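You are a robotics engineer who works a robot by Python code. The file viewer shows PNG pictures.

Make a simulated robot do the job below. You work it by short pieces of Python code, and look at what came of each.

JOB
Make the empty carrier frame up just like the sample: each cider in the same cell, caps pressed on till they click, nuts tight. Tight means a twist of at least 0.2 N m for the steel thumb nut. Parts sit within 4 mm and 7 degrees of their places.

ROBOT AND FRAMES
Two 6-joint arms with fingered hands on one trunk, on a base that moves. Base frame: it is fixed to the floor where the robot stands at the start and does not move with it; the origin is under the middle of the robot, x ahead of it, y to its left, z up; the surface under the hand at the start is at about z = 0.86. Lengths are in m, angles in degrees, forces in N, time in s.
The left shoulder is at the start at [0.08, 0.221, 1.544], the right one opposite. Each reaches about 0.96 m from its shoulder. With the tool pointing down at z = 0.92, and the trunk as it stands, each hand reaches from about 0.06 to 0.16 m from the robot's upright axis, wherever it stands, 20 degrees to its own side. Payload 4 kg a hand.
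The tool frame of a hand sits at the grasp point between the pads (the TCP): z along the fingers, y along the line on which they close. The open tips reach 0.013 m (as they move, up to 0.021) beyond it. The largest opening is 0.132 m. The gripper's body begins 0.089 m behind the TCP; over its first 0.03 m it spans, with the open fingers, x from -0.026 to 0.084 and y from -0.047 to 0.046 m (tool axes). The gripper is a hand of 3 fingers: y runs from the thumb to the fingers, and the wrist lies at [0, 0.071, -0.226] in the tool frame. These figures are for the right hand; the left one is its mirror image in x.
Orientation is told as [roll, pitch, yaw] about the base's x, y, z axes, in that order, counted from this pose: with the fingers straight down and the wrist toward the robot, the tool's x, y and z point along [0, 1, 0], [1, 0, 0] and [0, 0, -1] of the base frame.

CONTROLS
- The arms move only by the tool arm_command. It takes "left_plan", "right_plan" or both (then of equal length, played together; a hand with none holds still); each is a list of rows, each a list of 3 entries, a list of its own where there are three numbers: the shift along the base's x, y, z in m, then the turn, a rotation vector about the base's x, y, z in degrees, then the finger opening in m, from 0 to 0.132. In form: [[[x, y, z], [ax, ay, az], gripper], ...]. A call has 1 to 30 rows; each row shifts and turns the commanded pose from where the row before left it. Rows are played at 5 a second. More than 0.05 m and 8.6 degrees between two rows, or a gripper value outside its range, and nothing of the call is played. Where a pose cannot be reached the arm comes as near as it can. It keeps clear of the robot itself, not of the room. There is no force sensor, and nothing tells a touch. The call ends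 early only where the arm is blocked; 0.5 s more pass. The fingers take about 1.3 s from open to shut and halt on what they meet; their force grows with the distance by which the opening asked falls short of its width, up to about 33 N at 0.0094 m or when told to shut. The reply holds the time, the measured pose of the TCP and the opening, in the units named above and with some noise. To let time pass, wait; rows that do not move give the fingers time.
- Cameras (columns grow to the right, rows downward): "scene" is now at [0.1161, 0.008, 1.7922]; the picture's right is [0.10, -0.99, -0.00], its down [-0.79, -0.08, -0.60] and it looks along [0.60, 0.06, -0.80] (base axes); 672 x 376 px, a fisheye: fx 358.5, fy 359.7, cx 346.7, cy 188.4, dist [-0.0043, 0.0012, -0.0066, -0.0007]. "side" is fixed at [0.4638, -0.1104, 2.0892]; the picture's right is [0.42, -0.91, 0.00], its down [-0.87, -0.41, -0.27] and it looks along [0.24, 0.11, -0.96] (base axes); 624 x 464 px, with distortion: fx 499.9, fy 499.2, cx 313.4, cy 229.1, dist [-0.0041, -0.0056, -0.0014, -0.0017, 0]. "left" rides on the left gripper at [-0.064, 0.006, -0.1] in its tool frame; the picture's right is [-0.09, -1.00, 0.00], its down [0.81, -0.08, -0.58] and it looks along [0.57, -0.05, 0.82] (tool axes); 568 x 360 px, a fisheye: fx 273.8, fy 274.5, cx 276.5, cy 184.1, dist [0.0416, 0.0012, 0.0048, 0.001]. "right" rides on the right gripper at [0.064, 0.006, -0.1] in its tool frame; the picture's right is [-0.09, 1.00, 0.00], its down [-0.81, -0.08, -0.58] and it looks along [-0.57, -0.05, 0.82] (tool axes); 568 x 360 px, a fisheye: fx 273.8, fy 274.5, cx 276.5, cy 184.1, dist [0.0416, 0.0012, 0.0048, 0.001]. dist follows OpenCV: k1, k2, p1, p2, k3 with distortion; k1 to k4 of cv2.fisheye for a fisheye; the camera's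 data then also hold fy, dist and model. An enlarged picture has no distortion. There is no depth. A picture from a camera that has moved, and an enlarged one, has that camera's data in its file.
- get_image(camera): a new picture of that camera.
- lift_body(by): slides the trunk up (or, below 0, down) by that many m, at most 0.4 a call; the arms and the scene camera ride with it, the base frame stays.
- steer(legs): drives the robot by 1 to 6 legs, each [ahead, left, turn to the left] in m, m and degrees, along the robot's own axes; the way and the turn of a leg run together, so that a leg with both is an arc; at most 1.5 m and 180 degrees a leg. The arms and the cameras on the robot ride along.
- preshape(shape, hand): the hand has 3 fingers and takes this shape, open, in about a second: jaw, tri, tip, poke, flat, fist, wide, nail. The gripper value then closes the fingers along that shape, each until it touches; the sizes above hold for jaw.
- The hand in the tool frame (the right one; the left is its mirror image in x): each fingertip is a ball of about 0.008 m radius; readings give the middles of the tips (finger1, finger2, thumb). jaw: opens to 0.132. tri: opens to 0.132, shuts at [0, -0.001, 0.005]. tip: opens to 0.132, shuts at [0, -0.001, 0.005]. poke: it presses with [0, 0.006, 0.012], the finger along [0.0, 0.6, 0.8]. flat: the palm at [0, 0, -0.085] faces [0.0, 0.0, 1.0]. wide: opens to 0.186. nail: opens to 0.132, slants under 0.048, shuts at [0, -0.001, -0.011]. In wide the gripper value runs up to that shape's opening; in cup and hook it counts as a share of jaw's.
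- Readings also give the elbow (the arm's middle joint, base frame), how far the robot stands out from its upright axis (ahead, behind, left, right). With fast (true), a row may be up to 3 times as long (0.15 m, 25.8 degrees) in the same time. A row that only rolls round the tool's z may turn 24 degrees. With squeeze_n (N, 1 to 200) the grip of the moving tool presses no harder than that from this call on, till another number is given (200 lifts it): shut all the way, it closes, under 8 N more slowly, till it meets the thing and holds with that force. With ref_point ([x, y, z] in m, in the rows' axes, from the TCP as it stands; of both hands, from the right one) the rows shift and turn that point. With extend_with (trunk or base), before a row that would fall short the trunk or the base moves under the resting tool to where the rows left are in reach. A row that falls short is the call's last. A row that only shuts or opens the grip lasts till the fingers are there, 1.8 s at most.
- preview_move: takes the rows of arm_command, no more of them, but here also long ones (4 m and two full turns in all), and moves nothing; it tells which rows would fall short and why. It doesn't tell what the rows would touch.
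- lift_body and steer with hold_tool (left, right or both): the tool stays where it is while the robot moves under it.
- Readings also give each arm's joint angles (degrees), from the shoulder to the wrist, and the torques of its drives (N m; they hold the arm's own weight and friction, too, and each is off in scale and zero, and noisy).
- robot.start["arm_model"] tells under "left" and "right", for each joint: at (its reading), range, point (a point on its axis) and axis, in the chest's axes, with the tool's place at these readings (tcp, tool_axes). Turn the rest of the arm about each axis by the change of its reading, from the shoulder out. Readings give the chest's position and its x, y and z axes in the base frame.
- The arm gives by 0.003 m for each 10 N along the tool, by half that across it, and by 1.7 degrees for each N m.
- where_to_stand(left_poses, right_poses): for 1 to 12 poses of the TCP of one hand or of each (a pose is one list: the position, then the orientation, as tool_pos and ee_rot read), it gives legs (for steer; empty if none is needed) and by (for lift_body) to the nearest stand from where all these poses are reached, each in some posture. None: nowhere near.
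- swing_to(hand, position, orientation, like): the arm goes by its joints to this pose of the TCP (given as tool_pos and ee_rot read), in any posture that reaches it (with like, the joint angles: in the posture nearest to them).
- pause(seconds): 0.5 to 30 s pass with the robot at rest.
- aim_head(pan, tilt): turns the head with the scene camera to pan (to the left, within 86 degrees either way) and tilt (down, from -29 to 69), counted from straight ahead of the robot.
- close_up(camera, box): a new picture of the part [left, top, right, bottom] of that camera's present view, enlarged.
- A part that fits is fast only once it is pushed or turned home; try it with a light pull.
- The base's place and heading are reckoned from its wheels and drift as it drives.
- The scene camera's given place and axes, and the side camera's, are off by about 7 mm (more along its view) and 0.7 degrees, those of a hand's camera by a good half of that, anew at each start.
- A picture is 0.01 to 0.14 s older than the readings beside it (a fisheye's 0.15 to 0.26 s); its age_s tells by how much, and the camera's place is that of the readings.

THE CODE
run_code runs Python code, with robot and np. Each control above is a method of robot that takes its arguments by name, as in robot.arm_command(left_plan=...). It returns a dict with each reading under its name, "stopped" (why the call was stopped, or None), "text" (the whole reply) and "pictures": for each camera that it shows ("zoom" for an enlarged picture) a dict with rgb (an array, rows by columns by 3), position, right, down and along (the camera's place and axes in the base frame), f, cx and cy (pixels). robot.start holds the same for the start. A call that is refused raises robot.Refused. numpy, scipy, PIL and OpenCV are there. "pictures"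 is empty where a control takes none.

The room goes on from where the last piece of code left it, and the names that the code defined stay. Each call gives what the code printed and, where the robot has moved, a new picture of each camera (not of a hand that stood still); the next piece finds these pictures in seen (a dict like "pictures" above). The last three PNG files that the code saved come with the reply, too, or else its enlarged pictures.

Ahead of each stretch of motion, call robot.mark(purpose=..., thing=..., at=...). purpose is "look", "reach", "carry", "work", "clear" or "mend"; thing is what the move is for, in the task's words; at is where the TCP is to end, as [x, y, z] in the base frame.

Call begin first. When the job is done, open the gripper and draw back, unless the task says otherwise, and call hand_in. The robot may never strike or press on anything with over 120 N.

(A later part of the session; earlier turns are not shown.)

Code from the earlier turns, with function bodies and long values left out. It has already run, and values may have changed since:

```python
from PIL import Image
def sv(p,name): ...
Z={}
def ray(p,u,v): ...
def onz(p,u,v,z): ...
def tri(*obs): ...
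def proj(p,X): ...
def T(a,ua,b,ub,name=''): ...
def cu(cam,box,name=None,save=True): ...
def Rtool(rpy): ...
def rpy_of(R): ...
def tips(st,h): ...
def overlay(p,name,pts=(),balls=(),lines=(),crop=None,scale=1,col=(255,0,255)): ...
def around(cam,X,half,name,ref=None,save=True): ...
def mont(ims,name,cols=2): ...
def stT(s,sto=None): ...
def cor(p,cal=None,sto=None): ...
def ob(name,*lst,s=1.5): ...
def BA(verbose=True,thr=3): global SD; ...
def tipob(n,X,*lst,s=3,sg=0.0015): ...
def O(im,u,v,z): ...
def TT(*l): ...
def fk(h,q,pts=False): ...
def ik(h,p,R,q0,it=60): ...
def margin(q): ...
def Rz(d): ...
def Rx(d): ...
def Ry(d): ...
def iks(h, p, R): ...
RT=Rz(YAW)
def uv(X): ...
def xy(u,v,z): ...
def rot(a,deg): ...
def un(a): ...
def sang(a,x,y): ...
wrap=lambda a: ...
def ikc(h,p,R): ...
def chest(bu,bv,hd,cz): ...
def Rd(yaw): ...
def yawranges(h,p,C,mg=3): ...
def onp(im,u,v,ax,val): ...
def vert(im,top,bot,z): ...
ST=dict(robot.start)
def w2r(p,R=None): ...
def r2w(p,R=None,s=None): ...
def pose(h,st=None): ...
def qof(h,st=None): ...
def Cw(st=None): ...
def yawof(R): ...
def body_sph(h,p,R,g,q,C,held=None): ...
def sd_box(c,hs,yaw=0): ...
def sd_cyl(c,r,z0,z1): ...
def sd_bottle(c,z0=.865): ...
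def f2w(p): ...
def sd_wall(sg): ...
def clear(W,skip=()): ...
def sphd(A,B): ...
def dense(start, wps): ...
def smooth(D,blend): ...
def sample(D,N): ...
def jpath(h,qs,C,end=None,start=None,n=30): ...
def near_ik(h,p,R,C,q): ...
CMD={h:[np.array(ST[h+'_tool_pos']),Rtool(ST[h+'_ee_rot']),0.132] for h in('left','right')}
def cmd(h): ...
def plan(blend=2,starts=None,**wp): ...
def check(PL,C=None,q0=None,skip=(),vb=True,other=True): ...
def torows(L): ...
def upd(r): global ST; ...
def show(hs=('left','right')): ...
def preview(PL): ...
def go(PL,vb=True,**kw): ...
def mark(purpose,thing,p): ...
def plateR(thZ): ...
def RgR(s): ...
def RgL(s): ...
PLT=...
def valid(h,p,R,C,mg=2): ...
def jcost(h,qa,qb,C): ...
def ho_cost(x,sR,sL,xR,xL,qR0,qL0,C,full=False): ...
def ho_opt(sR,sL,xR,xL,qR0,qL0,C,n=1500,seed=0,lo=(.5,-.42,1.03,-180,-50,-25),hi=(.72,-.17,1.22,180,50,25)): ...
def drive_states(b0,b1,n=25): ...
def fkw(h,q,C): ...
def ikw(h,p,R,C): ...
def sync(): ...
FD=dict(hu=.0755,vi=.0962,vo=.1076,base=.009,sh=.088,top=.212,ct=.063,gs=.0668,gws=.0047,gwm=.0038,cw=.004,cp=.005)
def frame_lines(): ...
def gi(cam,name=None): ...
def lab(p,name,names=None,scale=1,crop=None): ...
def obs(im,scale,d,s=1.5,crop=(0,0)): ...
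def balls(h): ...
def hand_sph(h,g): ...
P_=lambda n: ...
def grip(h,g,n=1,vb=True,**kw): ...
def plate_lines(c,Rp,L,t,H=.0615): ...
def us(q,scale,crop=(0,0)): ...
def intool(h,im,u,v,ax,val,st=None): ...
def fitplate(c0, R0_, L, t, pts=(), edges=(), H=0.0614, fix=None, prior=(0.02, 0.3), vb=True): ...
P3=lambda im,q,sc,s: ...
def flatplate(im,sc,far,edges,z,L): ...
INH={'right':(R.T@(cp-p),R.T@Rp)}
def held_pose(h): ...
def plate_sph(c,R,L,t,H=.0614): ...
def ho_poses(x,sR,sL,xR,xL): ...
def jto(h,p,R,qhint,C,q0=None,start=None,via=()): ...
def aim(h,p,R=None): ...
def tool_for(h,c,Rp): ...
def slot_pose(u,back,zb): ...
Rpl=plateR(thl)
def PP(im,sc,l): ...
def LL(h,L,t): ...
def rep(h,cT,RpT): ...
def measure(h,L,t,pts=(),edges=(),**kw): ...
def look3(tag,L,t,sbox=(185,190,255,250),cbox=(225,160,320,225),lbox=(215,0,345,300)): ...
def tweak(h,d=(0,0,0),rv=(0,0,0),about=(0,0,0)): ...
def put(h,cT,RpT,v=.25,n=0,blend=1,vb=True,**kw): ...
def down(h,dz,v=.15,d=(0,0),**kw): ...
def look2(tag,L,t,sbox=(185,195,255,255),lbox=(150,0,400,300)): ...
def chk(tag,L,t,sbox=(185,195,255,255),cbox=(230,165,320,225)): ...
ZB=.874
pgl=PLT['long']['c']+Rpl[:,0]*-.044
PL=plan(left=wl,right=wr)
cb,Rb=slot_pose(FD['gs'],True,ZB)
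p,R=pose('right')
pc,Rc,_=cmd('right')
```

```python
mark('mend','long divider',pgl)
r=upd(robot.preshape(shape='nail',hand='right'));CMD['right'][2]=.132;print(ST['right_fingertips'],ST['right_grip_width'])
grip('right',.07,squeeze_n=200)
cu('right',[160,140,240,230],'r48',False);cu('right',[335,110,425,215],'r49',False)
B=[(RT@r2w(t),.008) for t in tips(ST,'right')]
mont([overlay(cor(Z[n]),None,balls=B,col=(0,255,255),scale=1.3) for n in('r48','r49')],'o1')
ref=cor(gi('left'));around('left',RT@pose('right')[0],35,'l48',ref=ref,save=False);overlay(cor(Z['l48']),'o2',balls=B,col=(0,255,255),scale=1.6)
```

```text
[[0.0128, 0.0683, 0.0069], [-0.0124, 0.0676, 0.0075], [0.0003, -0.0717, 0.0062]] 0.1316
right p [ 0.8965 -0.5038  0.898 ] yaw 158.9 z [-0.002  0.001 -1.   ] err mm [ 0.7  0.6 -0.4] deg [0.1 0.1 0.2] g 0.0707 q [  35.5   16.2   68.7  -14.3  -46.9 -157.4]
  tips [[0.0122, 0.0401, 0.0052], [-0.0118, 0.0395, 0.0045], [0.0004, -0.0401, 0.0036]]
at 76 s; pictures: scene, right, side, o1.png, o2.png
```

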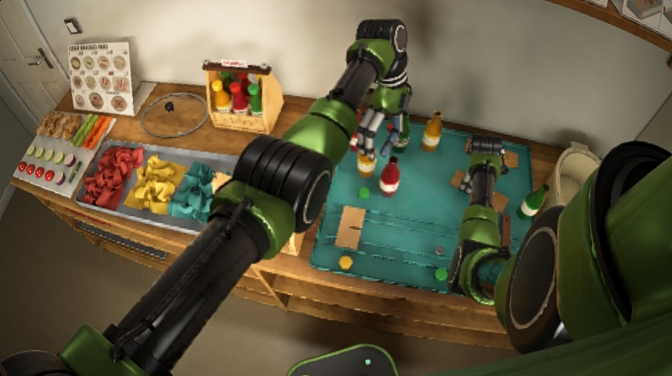

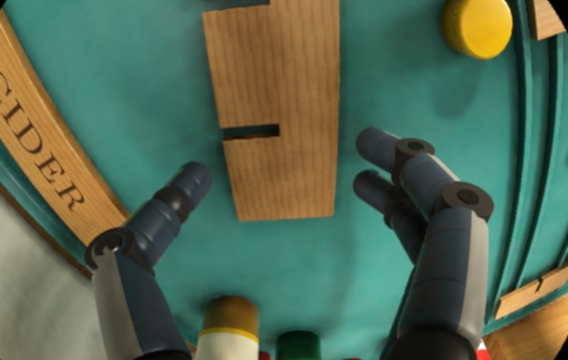

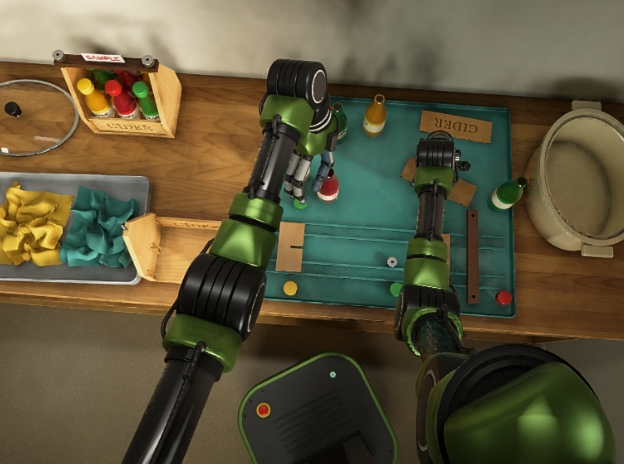

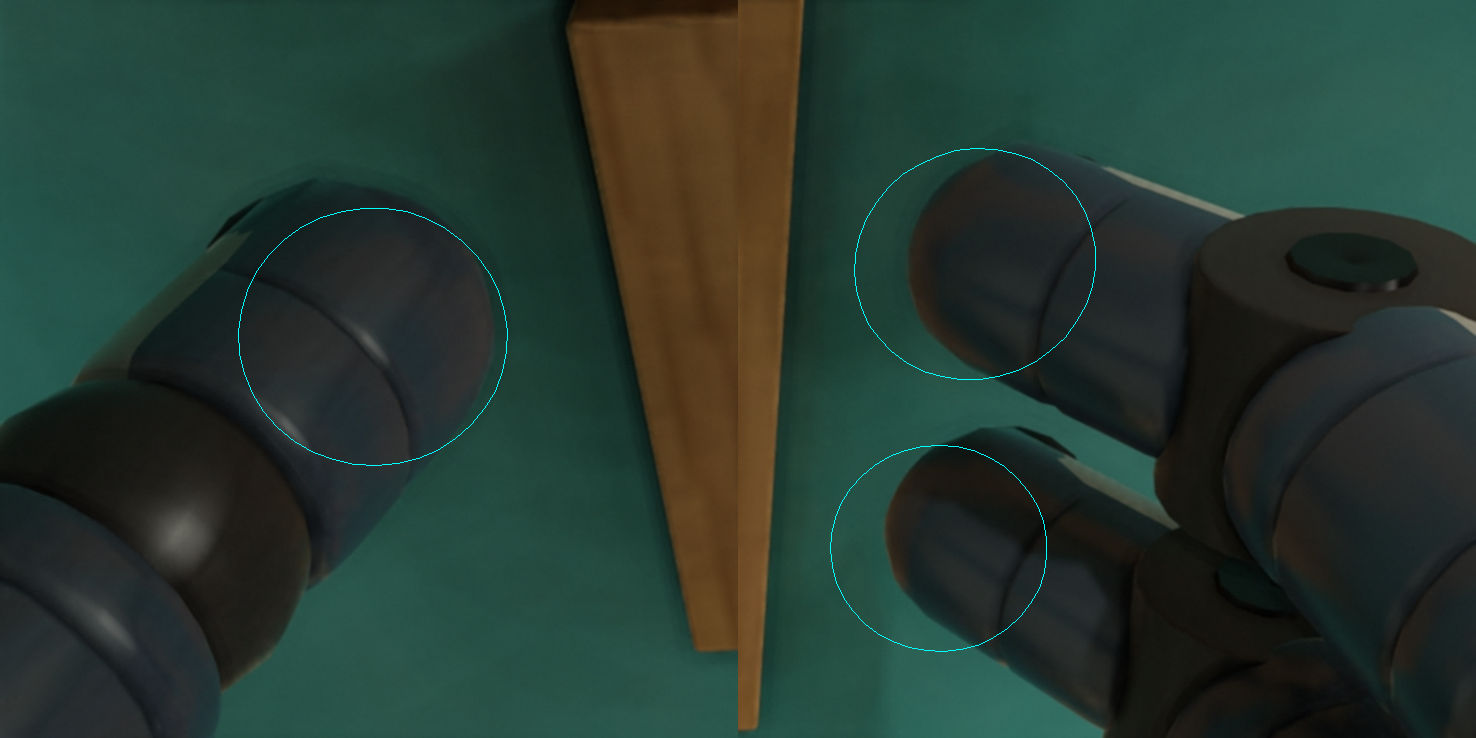

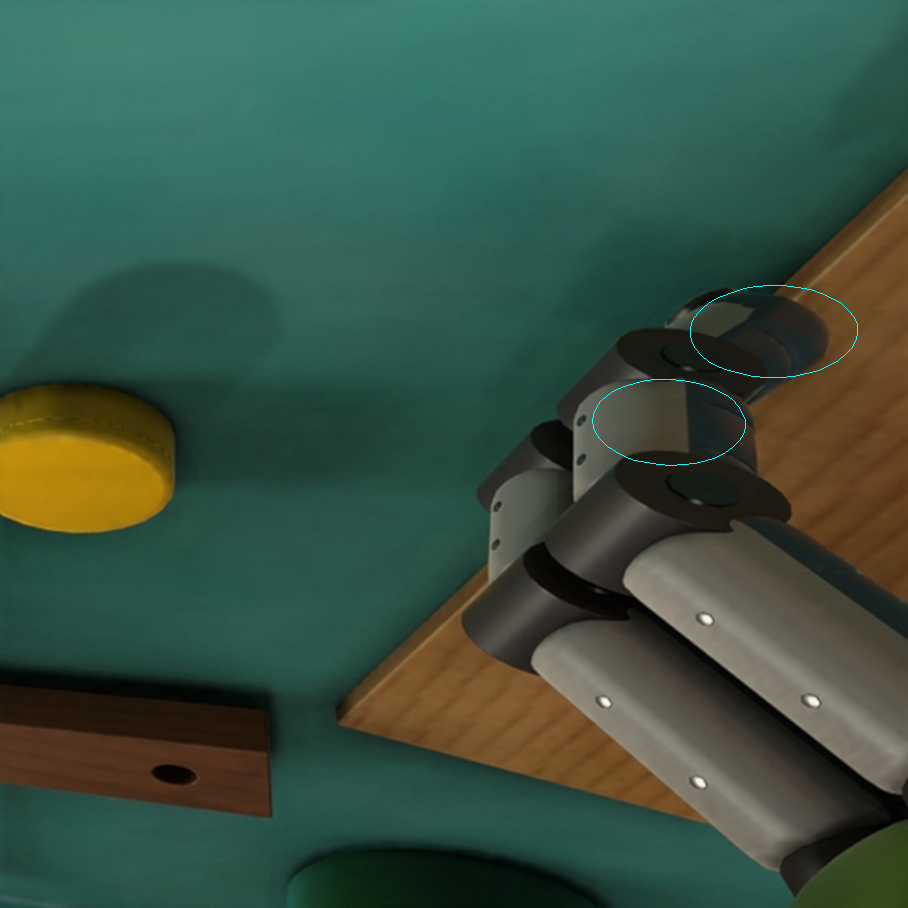

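```python
cu('right',[175,0,395,260],'r50',False)
a=onp('r47',*us((310,777),1.6),2,.8707);b=onp('r47',*us((590,762),1.6),2,.8707);c_=onp('r47',*us((166,86),1.6),2,.8707);d_=onp('r47',*us((637,0),1.6),2,.8707)
ax=un(un(a-c_)+un(b-d_));cl=(a+b)/2-ax*.0945;cl[2]=.8677;thl=np.degrees(np.arctan2(-ax[1],-ax[0]))+90;print(cl,thl,PLT['long'])
PLT['long'].update(c=cl,th=thl);Rpl=plateR(thl);Rgl=Rpl@RgR(-1);pgl=cl+Rpl[:,0]*-.046;pgl[2]=.880
a=aim('right',pgl,Rgl);go(plan(blend=1,right=[dict(**a,v=.2)]))
grip('right',0.,squeeze_n=12)
cu('right',[175,60,395,260],'r51',False);overlay(cor(Z['r51']),'o1',lines=plate_lines(cl,Rpl,.189,.006),scale=1.5,col=(0,255,255))
```

```text
[ 0.8787 -0.545   0.8677] -22.226169921111293 {'c': array([ 0.8772, -0.5457,  0.8677]), 'th': np.float64(-21.260447326881447), 'L': 0.189, 't': 0.006}
right p [ 0.8956 -0.5036  0.8803] yaw 157.7 z [-0.003  0.001 -1.   ] err mm [ 0.2 -0.5 -0.1] deg [0.2 0.2 0.2] g 0.0705 q [  35.2   17.1   64.5  -16.3  -44.1 -154.3]
right p [ 0.8959 -0.5031  0.8799] yaw 157.6 z [-0.003  0.001 -1.   ] err mm [ 0.5 -0.1 -0.5] deg [0.2 0.2 0.1] g 0.0002 q [  35.2   17.2   64.3  -16.4  -44.  -154.1]
  tips [[0.0112, 0.0038, -0.0124], [-0.0118, 0.0039, -0.0125], [0.0, -0.0032, -0.0143]]
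at 80 s; pictures: scene, right, side, o1.png
```

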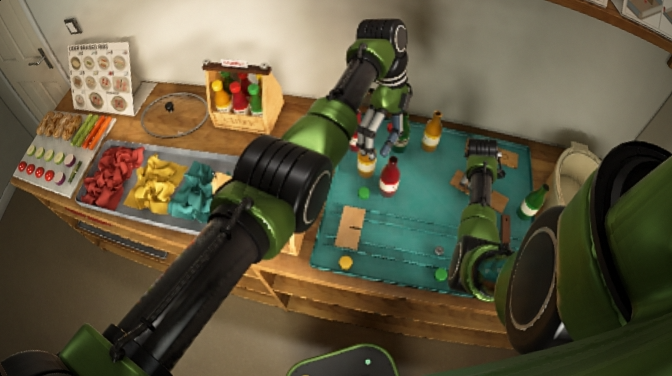

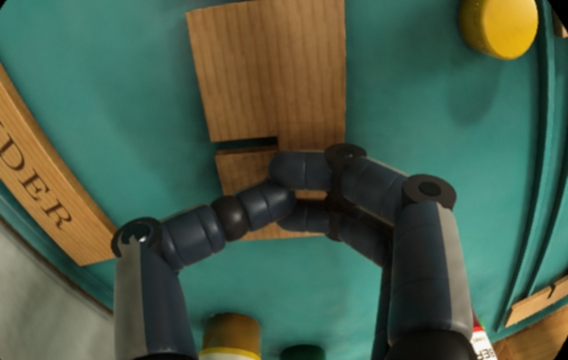

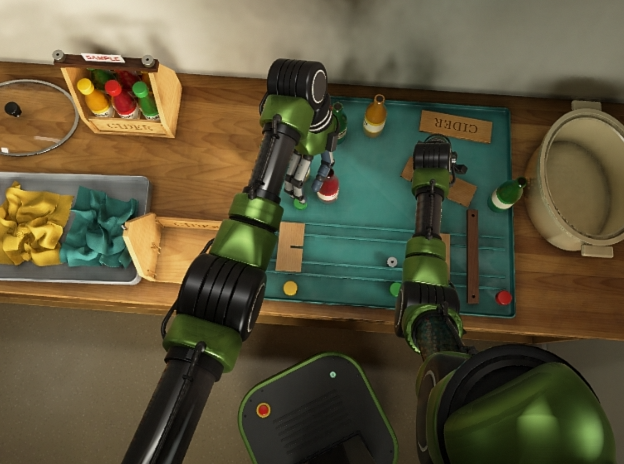

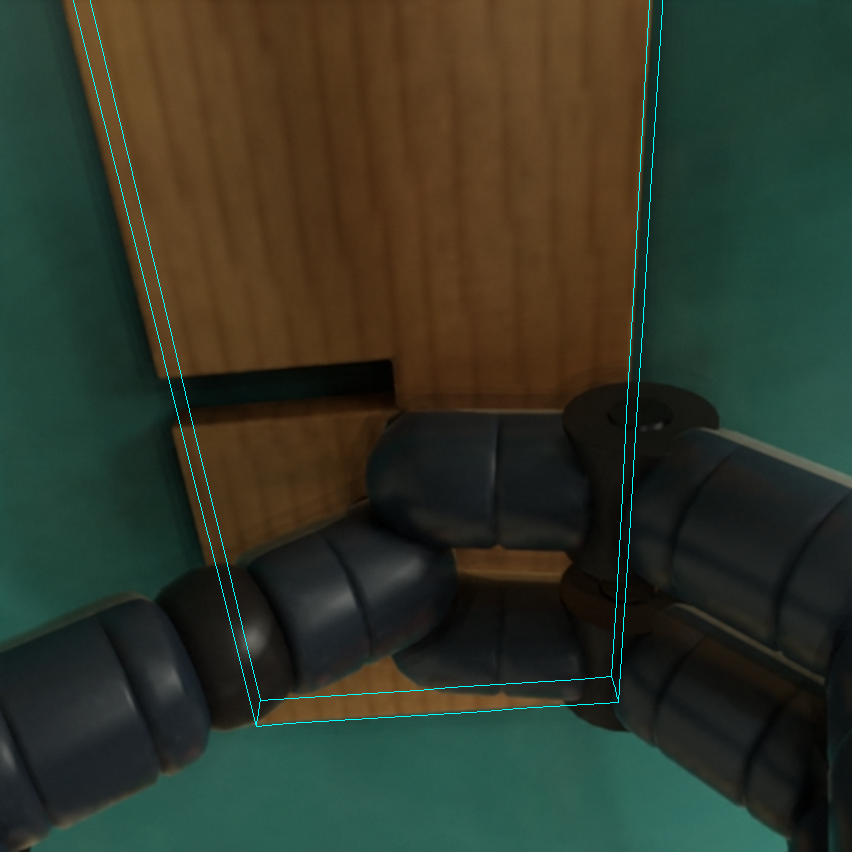

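```python
a=onp('r51',*us((256,727),1.5),2,.8707);b=onp('r51',*us((615,703),1.5),2,.8707);c_=onp('r51',*us((64,0),1.5),2,.8707);d_=onp('r51',*us((652,0),1.5),2,.8707)
ax=un(un(a-c_)+un(b-d_));cl=(a+b)/2-ax*.0945;cl[2]=.8677;thl=np.degrees(np.arctan2(-ax[1],-ax[0]))+90;print(cl,thl)
PLT['long'].update(c=cl,th=thl);Rpl=plateR(thl);Rgl=Rpl@RgR(-1);pgl=cl+Rpl[:,0]*-.002;pgl[2]=.893
print(ikw('right',pgl,Rgl,Cw())[0])
mark('mend','long divider',pgl)
a=aim('right',pgl,Rgl);PL=plan(blend=1,right=[dict(p=cmd('right')[0]+[0,0,.008],v=.4),dict(**a,v=.6)]);o=check(PL,skip=('table',));go(PL)
r=upd(robot.preshape(shape='jaw',hand='right'));CMD['right'][2]=.132
grip('right',.051,squeeze_n=200)
cu('right',[175,0,395,300],'r52',False);overlay(cor(Z['r52']),'o1',lines=plate_lines(cl,Rpl,.189,.006),scale=1.6,col=(0,255,255))
```

```text
[ 0.8797 -0.5452  0.8677] -21.851350321208827
[  40.3438   14.5758   70.3534  -11.0311  -46.0619 -162.96  ]
right rows 4 margin (9.3, 4.0, 'j5') clear (0.0521, 'bG2', 29, 4.0) maxstep 4 q [  40.   14.   71.  -11.  -46. -163.]
arm-arm [ 0.1726 19.     38.      0.    ]
right p [ 0.8793 -0.5434  0.8926] yaw 158.1 z [ 0.006 -0.004 -1.   ] err mm [-0.6 -0.1 -0.9] deg [-0.  -0.1  0. ] g 0.0002 q [  40.3   14.1   70.7  -11.2  -45.4 -162.7]
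right p [ 0.8796 -0.5436  0.8927] yaw 158.1 z [ 0.005 -0.006 -1.   ] err mm [-0.3 -0.3 -0.8] deg [-0.1 -0.1  0. ] g 0.0507 q [  40.3   14.2   70.7  -11.2  -45.4 -162.7]
  tips [[0.0128, 0.0336, 0.0047], [-0.0117, 0.0343, 0.0046], [0.0007, -0.034, 0.0043]]
at 85 s; pictures: scene, right, side, o1.png
```

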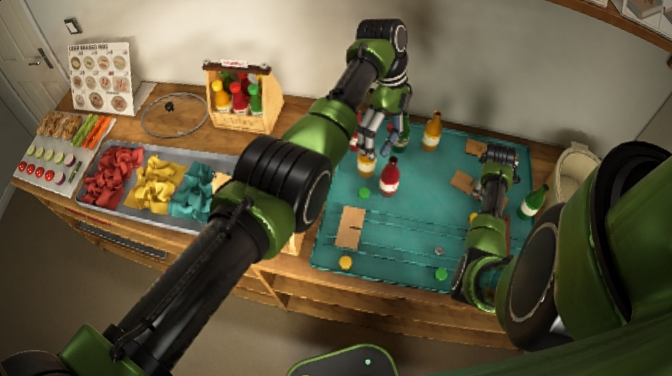

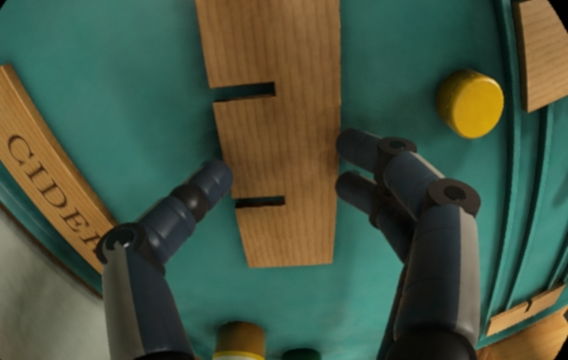

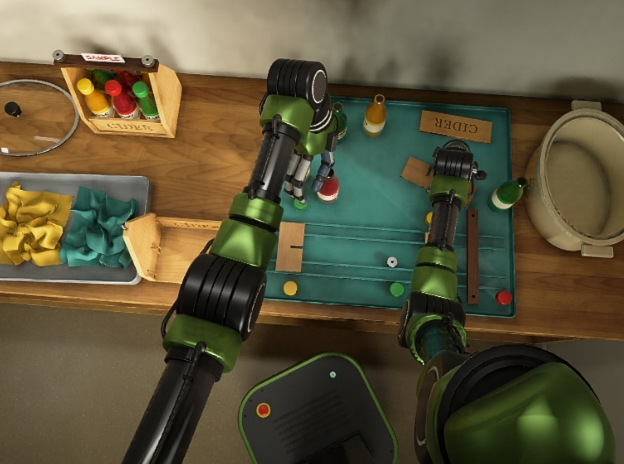

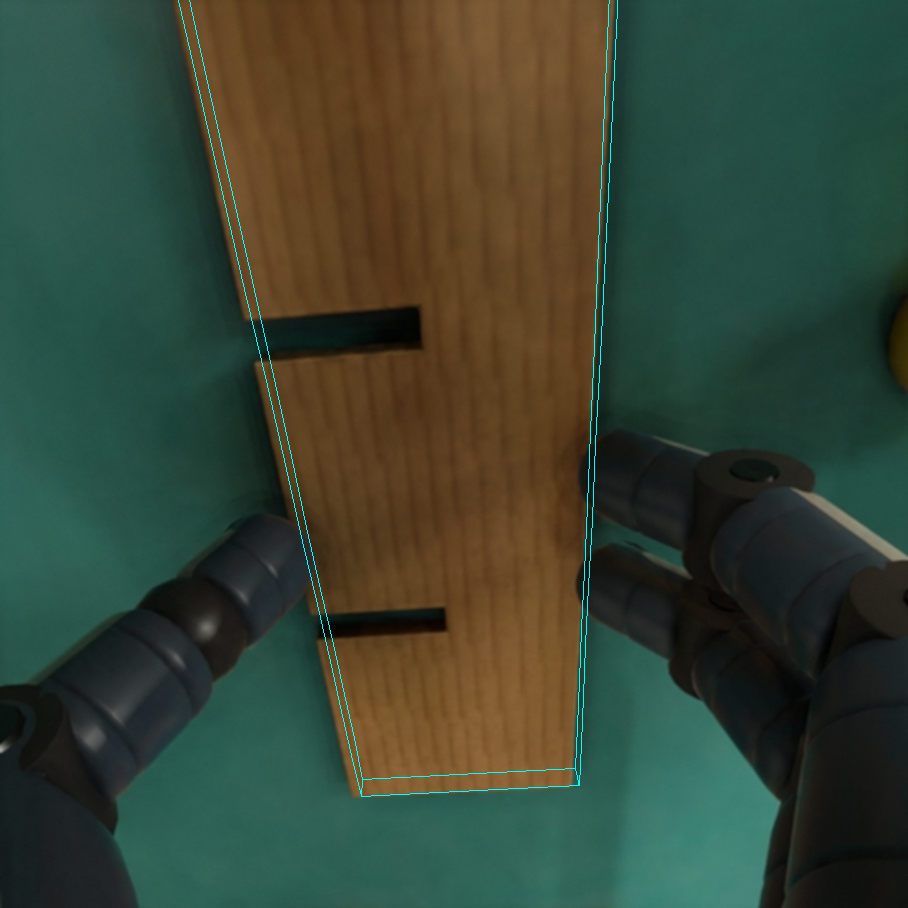

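```python
print(intool('right','r52',*us((298,540),1.6),2,.022),intool('right','r52',*us((590,520),1.6),2,.022))
pc,Rc,_=cmd('right');pg=pc-Rc[:,1]*.0006;pg[2]=.8762
go(plan(blend=1,right=[dict(p=pg,v=.15)]));print(ST['right_fingertips'])
grip('right',0.,squeeze_n=16)
cu('right',[175,60,395,260],'r53',False);overlay(cor(Z['r53']),'o1',scale=1.5)
```

```text
[-0.0067 -0.0321  0.022 ] [-0.0073  0.0299  0.022 ]
right p [ 0.8811 -0.5428  0.8795] yaw 158.1 z [ 0.006 -0.004 -1.   ] err mm [0.6 0.7 3.3] deg [-0.  -0.1  0. ] g 0.0518 q [  40.3   15.2   66.7  -11.8  -42.7 -161.9]
[[0.0128, 0.0336, 0.0047], [-0.0117, 0.0343, 0.0046], [0.0007, -0.034, 0.0043]]
right p [ 0.8811 -0.5427  0.8797] yaw 158.1 z [ 0.005 -0.002 -1.   ] err mm [0.6 0.8 3.5] deg [ 0.1 -0.   0. ] g 0.0498 q [  40.3   15.2   66.8  -11.7  -42.8 -161.9]
  tips [[0.0121, 0.0332, 0.0043], [-0.0117, 0.0328, 0.0055], [-0.0004, -0.0318, 0.0024]]
at 87 s; pictures: scene, right, side, o1.png
```

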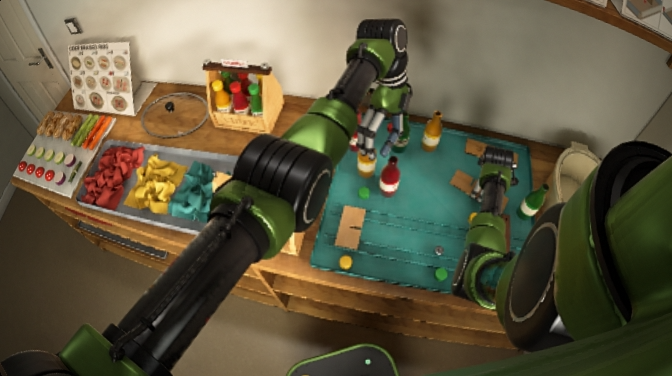

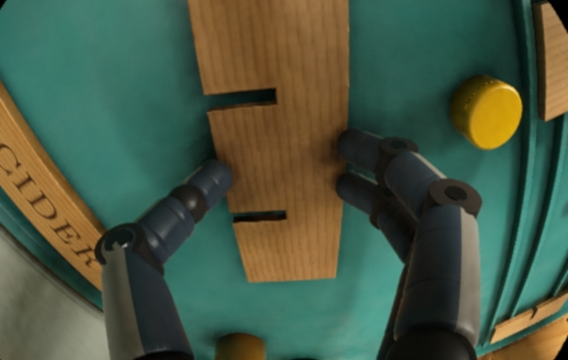

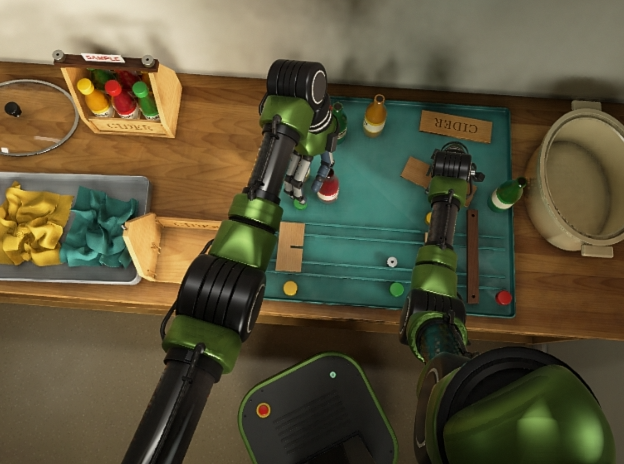

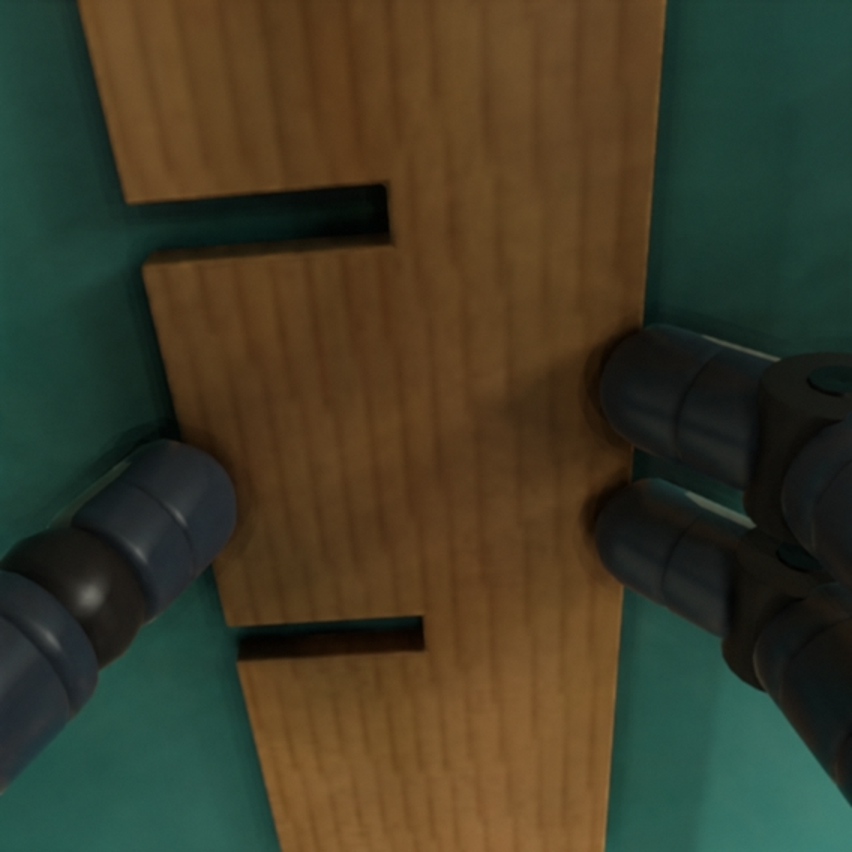

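```python
pc,Rc,_=cmd('right');pg=pc.copy();pg[2]=.8808
go(plan(blend=1,right=[dict(p=pg,n=3),dict(p=pg,n=3)]),squeeze_n=8);print(ST['right_fingertips'])
cu('right',[175,60,395,260],'r54',False);overlay(cor(Z['r54']),'o1',scale=1.5)
```

```text
right p [ 0.8815 -0.5429  0.8818] yaw 158.1 z [ 0.006 -0.003 -1.   ] err mm [1.  0.6 1. ] deg [ 0.1 -0.1  0.1] g 0.0445 q [  40.3   14.9   67.7  -11.7  -43.2 -162. ]
[[0.0124, 0.0297, 0.0049], [-0.0123, 0.0299, 0.0054], [0.0004, -0.0295, 0.0047]]
at 88 s; pictures: scene, right, side, o1.png
```

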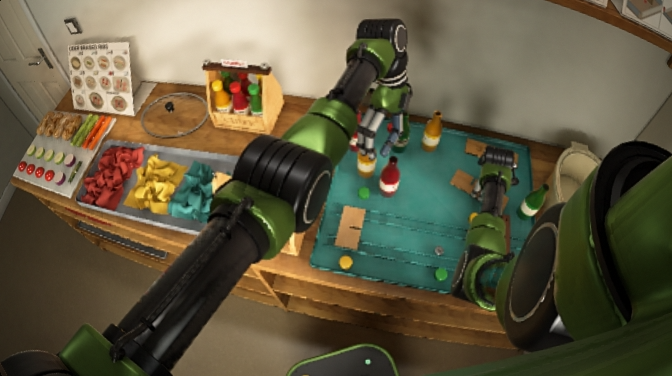

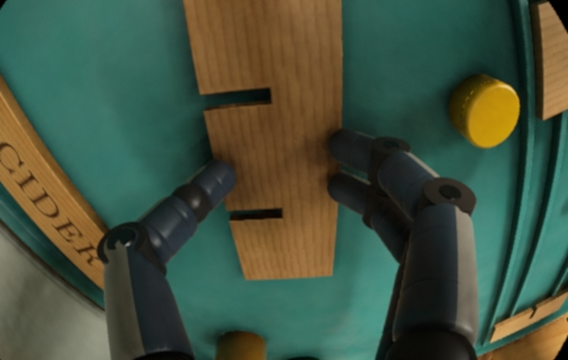

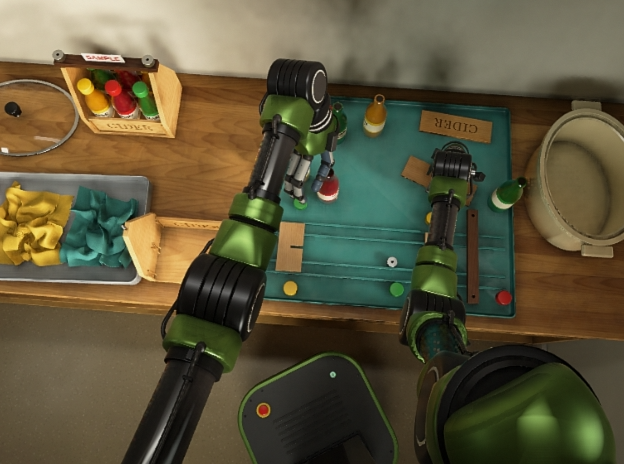

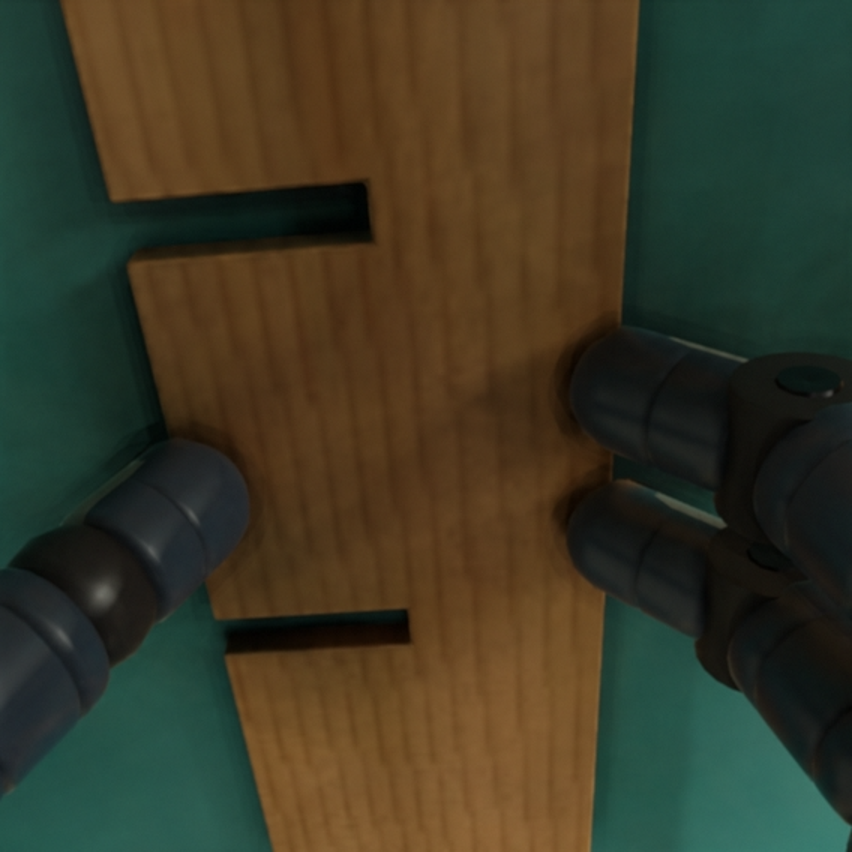

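```python
pc,Rc,_=cmd('right');mark('carry','long divider',pc+[0,0,.02])
go(plan(blend=1,right=[dict(p=pc+[0,0,.004],n=2),dict(p=pc+[0,0,.02],v=.15)]),squeeze_n=6);print(ST['right_fingertips'])
cu('right',[175,60,395,260],'r55',False);mont([Image.fromarray(Z[n]['rgb']) for n in('r54','r55')],'o1')
```

```text
right p [ 0.8802 -0.5428  0.9016] yaw 158.1 z [ 0.006 -0.004 -1.   ] err mm [-0.2  0.7  0.8] deg [-0.  -0.1  0. ] g 0.0445 q [  40.2   14.1   72.   -11.1  -46.7 -162.8]
[[0.0124, 0.0297, 0.0049], [-0.0123, 0.0299, 0.0054], [0.0004, -0.0295, 0.0047]]
at 90 s; pictures: scene, right, side, o1.png
```

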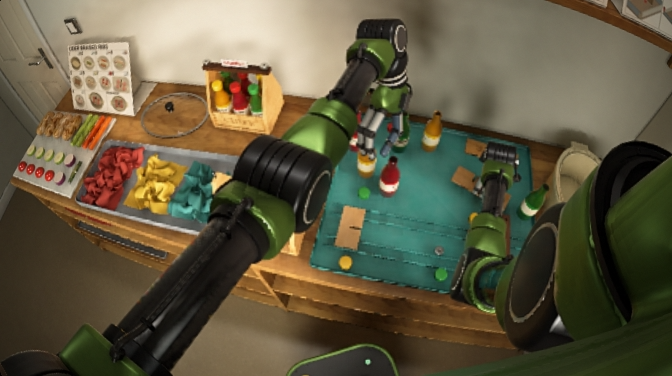

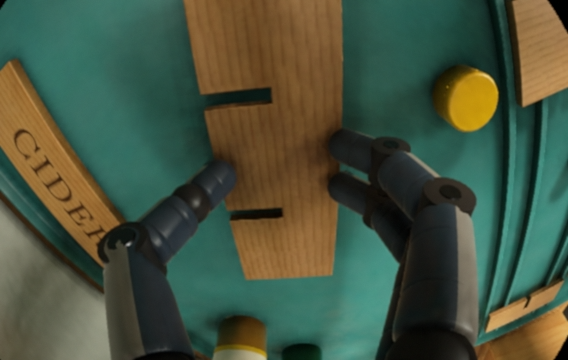

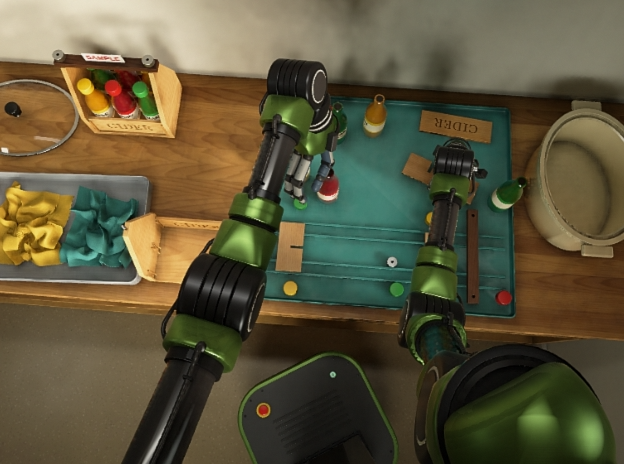

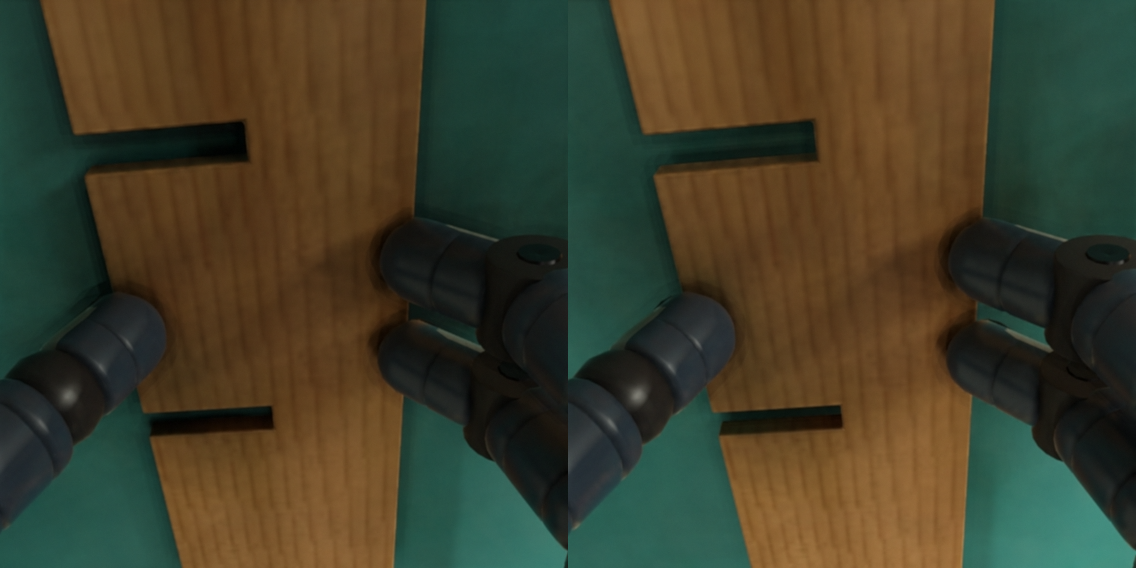

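```python
import inspect
show()
```

```text
left p [ 0.7161 -0.222   1.1845] yaw 135.8 z [-0.609  0.094 -0.788] err mm [ 0.9  1.7 -2. ] deg [0.1 0.4 0. ] g 0.0328 q [-42.6  63.4  31.8  18.4 -95.5 161.7]
right p [ 0.8802 -0.5428  0.9016] yaw 158.1 z [ 0.006 -0.004 -1.   ] err mm [-0.2  0.7  0.8] deg [-0.  -0.1  0. ] g 0.0445 q [  40.2   14.1   72.   -11.1  -46.7 -162.8]
at 90 s; pictures: none, as the robot has not moved
```

```python
a=gi('side','sideA');b=gi('scene','sceneA');c=gi('right','rightA')
overlay(cor(a),'o1',scale=2)
overlay(cor(b),'o2',scale=2)
overlay(cor(c),'o3',scale=2)
print(ST['right_fingertips'])
```

```text
[[0.0124, 0.0297, 0.0049], [-0.0123, 0.0299, 0.0054], [0.0004, -0.0295, 0.0047]]
at 90 s; pictures: o1.png, o2.png, o3.png
```

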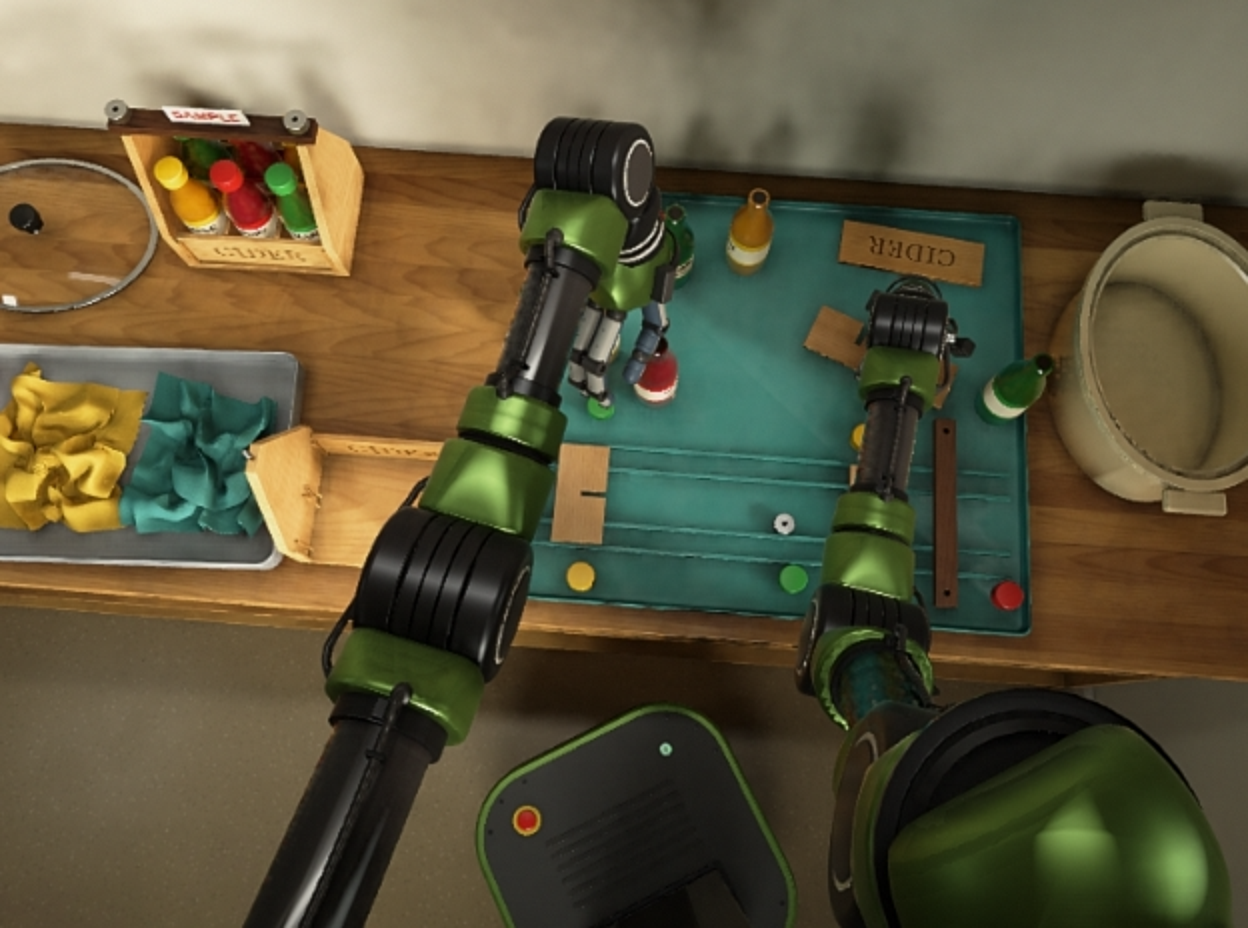

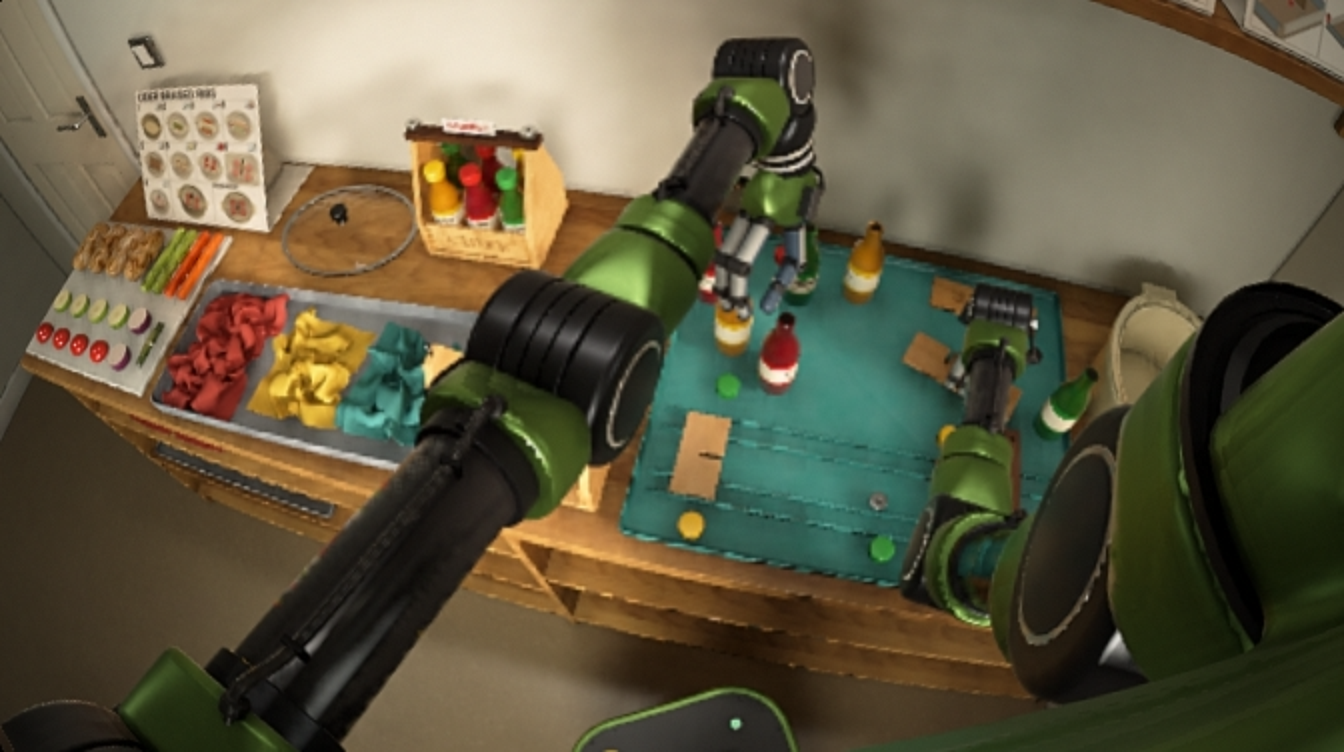

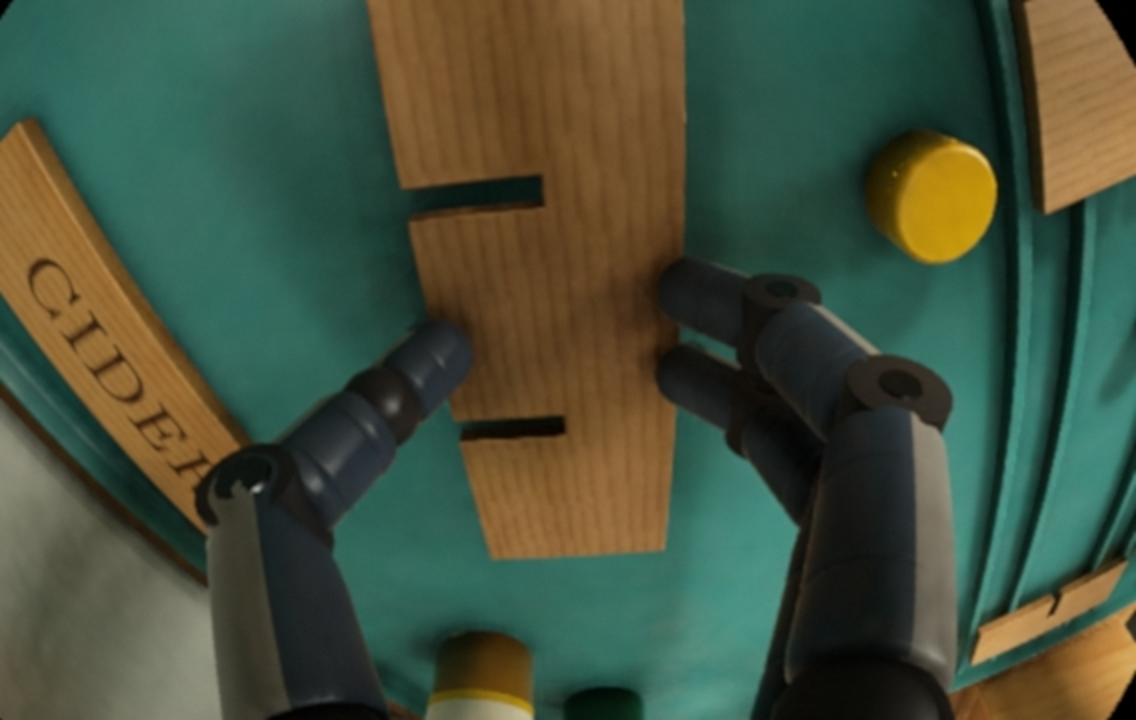

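```python
p,R=pose('right')
INH['right']=(np.array([0,-.0025,.014]),RgR(-1).T)
print(INH['right'][1])
c,Rp=held_pose('right');print(c,Rp)
cu('right',[200,0,400,300],'rA',False)
def slot_lines(c,Rp,xs,t=.006,top=True,H=.0614):
    out=[]
    for x in xs:
        for y in(-t/2,):
            z0=H/2 if top else -H/2
            out.append([RT@(c+Rp@[x-.0038,y,z0]),RT@(c+Rp@[x-.0038,y,0]),RT@(c+Rp@[x+.0038,y,0]),RT@(c+Rp@[x+.0038,y,z0])])
    return out
overlay(cor(Z['rA']),'o1',lines=LL('right',.189,.006)+slot_lines(c,Rp,[-.033,.033]),scale=1.6,col=(0,255,255))
C=Cw()
for v in(-.33,-.36,-.375):
    print(v,yawranges('right',[.688,v,.88],C))
```

```text
[[ 1. -0.  0.]
 [ 0.  0. -1.]
 [ 0.  1.  0.]]
[ 0.8826 -0.5438  0.8876] [[-0.3728  0.0058  0.9279]
 [-0.9279 -0.0042 -0.3728]
 [ 0.0017 -1.      0.007 ]]
-0.33 [[(-154, -40), (76, 190)], [(-142, -40), (76, 178)]]
-0.36 [[(-160, -44), (72, 186)], [(-148, -44), (72, 174)]]
-0.375 [[(-162, -48), (70, 184)], [(-150, -48), (70, 172)]]
at 90 s; pictures: o1.png
```

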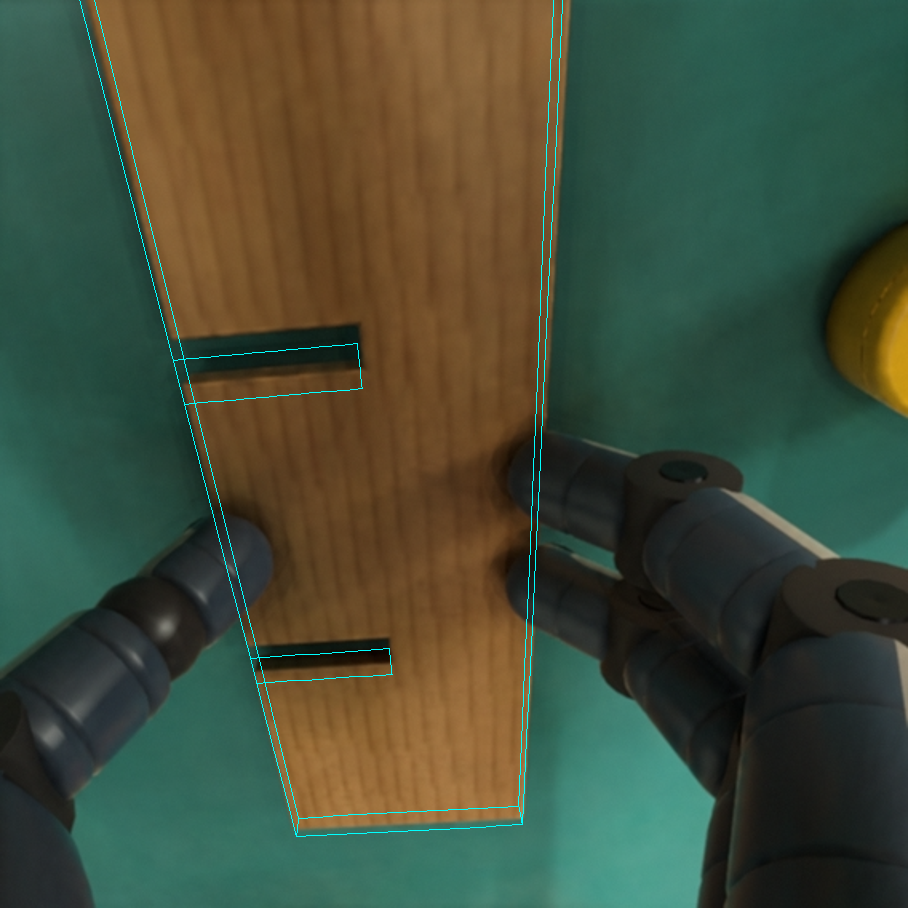

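```python
pts=PP('rA',1.6,[((298,829),(-1,-1,1)),((522,819),(-1,-1,-1)),((181,340),(.0368,-1,1)),((360,323),(.0368,-1,0.0)),((362,366),(.0292,-1,0.0)),((256,647),(-.0292,-1,1)),((389,639),(-.0292,-1,0.0))])
edges=PP('rA',1.6,[((569,5),(None,-1,-1)),((95,5),(None,-1,1))])
c,Rp=measure('right',.189,.006,pts=pts,edges=edges,prior=(.004,.05))
print(c,Rp)
C=Cw()
pc_,Rc_,g_=cmd('right')
for v in(-.36,-.372):
  for yw in(92,100):
    Rt=Rd(yw); tgt=np.array([.645,v,.8927])
    PL=plan(blend=3,right=[dict(p=pc_+[0,0,.014],v=.15),dict(p=[.76,-.44,.915],R=Rd(135),v=.45),dict(p=[.645,v,.912],R=Rt,v=.45),dict(p=tgt,v=.15)])
    o=check(PL,skip=('table',))
```

```text
res mm [-0.  -0.2 -0.3  0.2  0.3  0.4 -0.2 -0.5 -0.1  0.3  0.1  0.1  0.9  0.2  0.2 -0.6 -0.4 -0.6 -0.3  0.6  0.3 -0.3  0.1] sd [0.16 0.21 0.42 0.44 0.09 0.23]
in hand [ 0.0025 -0.0018  0.0154] turned by [-0.47  0.21  0.68]
[ 0.881  -0.5458  0.8862] [[-0.3762  0.0026  0.9266]
 [-0.9265  0.0098 -0.3762]
 [-0.0101 -0.9999 -0.0013]]
right rows 28 margin (8.7, 24.0, 'j4') clear (0.0361, 'bG2', 72, 0.0) maxstep 6 q [   3.   -8.   97.  -37. -105.  -69.]
arm-arm [ 0.0468 23.     28.     22.    ]
right rows 26 margin (9.1, 1.5, 'j5') clear (0.0361, 'bG2', 72, 0.0) maxstep 5 q [   3.   -9.   98.  -39. -100.  -75.]
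arm-arm [ 0.0541 23.     28.     20.    ]
right rows 28 margin (9.1, 1.5, 'j5') clear (0.0361, 'bG2', 72, 0.0) maxstep 6 q [   5.   -9.   97.  -38. -104.  -71.]
arm-arm [ 0.0534 23.     28.     22.    ]
right rows 26 margin (9.1, 1.5, 'j5') clear (0.0361, 'bG2', 72, 0.0) maxstep 5 q [  5. -10.  99. -39. -99. -77.]
arm-arm [ 0.0604 23.     28.     20.    ]
at 90 s; pictures: none, as the robot has not moved
```

```python
Rt=Rd(96); cT=np.array([.642,-.355,.8757])
tgt=cT-Rt@INH['right'][0]; print(tgt)
pc_,Rc_,g_=cmd('right')
PL=plan(blend=3,right=[dict(p=pc_+[0,0,.013],v=.15),dict(p=[.76,-.44,.915],R=Rd(135),v=.45),dict(p=[tgt[0],tgt[1],.911],R=Rt,v=.45),dict(p=tgt+[0,0,-.0005],v=.15)])
o=check(PL,skip=('table',))
mark('carry','long divider',tgt)
r=go(PL)
print(ST['right_fingertips'])
cu('right',[200,0,400,300],'rB',False)
c,Rp=held_pose('right');print(c)
overlay(cor(Z['rB']),'o1',lines=LL('right',.189,.006)+slot_lines(c,Rp,[-.033,.033]),scale=1.6,col=(0,255,255))
```

```text
[ 0.6443 -0.353   0.8911]
right rows 27 margin (9.1, 1.5, 'j5') clear (0.0361, 'bG2', 72, 0.0) maxstep 6 q [   2.   -8.   96.  -38. -103.  -71.]
arm-arm [ 0.0477 23.     28.     21.    ]
right p [ 0.6446 -0.3531  0.8899] yaw 95.9 z [ 0.  0. -1.] err mm [ 0.3 -0.1 -0.7] deg [ 0.   0.  -0.1] g 0.0445 q [   2.    -8.2   96.4  -37.5 -102.8  -70.9]
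[[0.0124, 0.0297, 0.0049], [-0.0123, 0.0299, 0.0054], [0.0004, -0.0295, 0.0047]]
[ 0.6423 -0.3551  0.8745]
at 96 s; pictures: scene, right, side, o1.png
```

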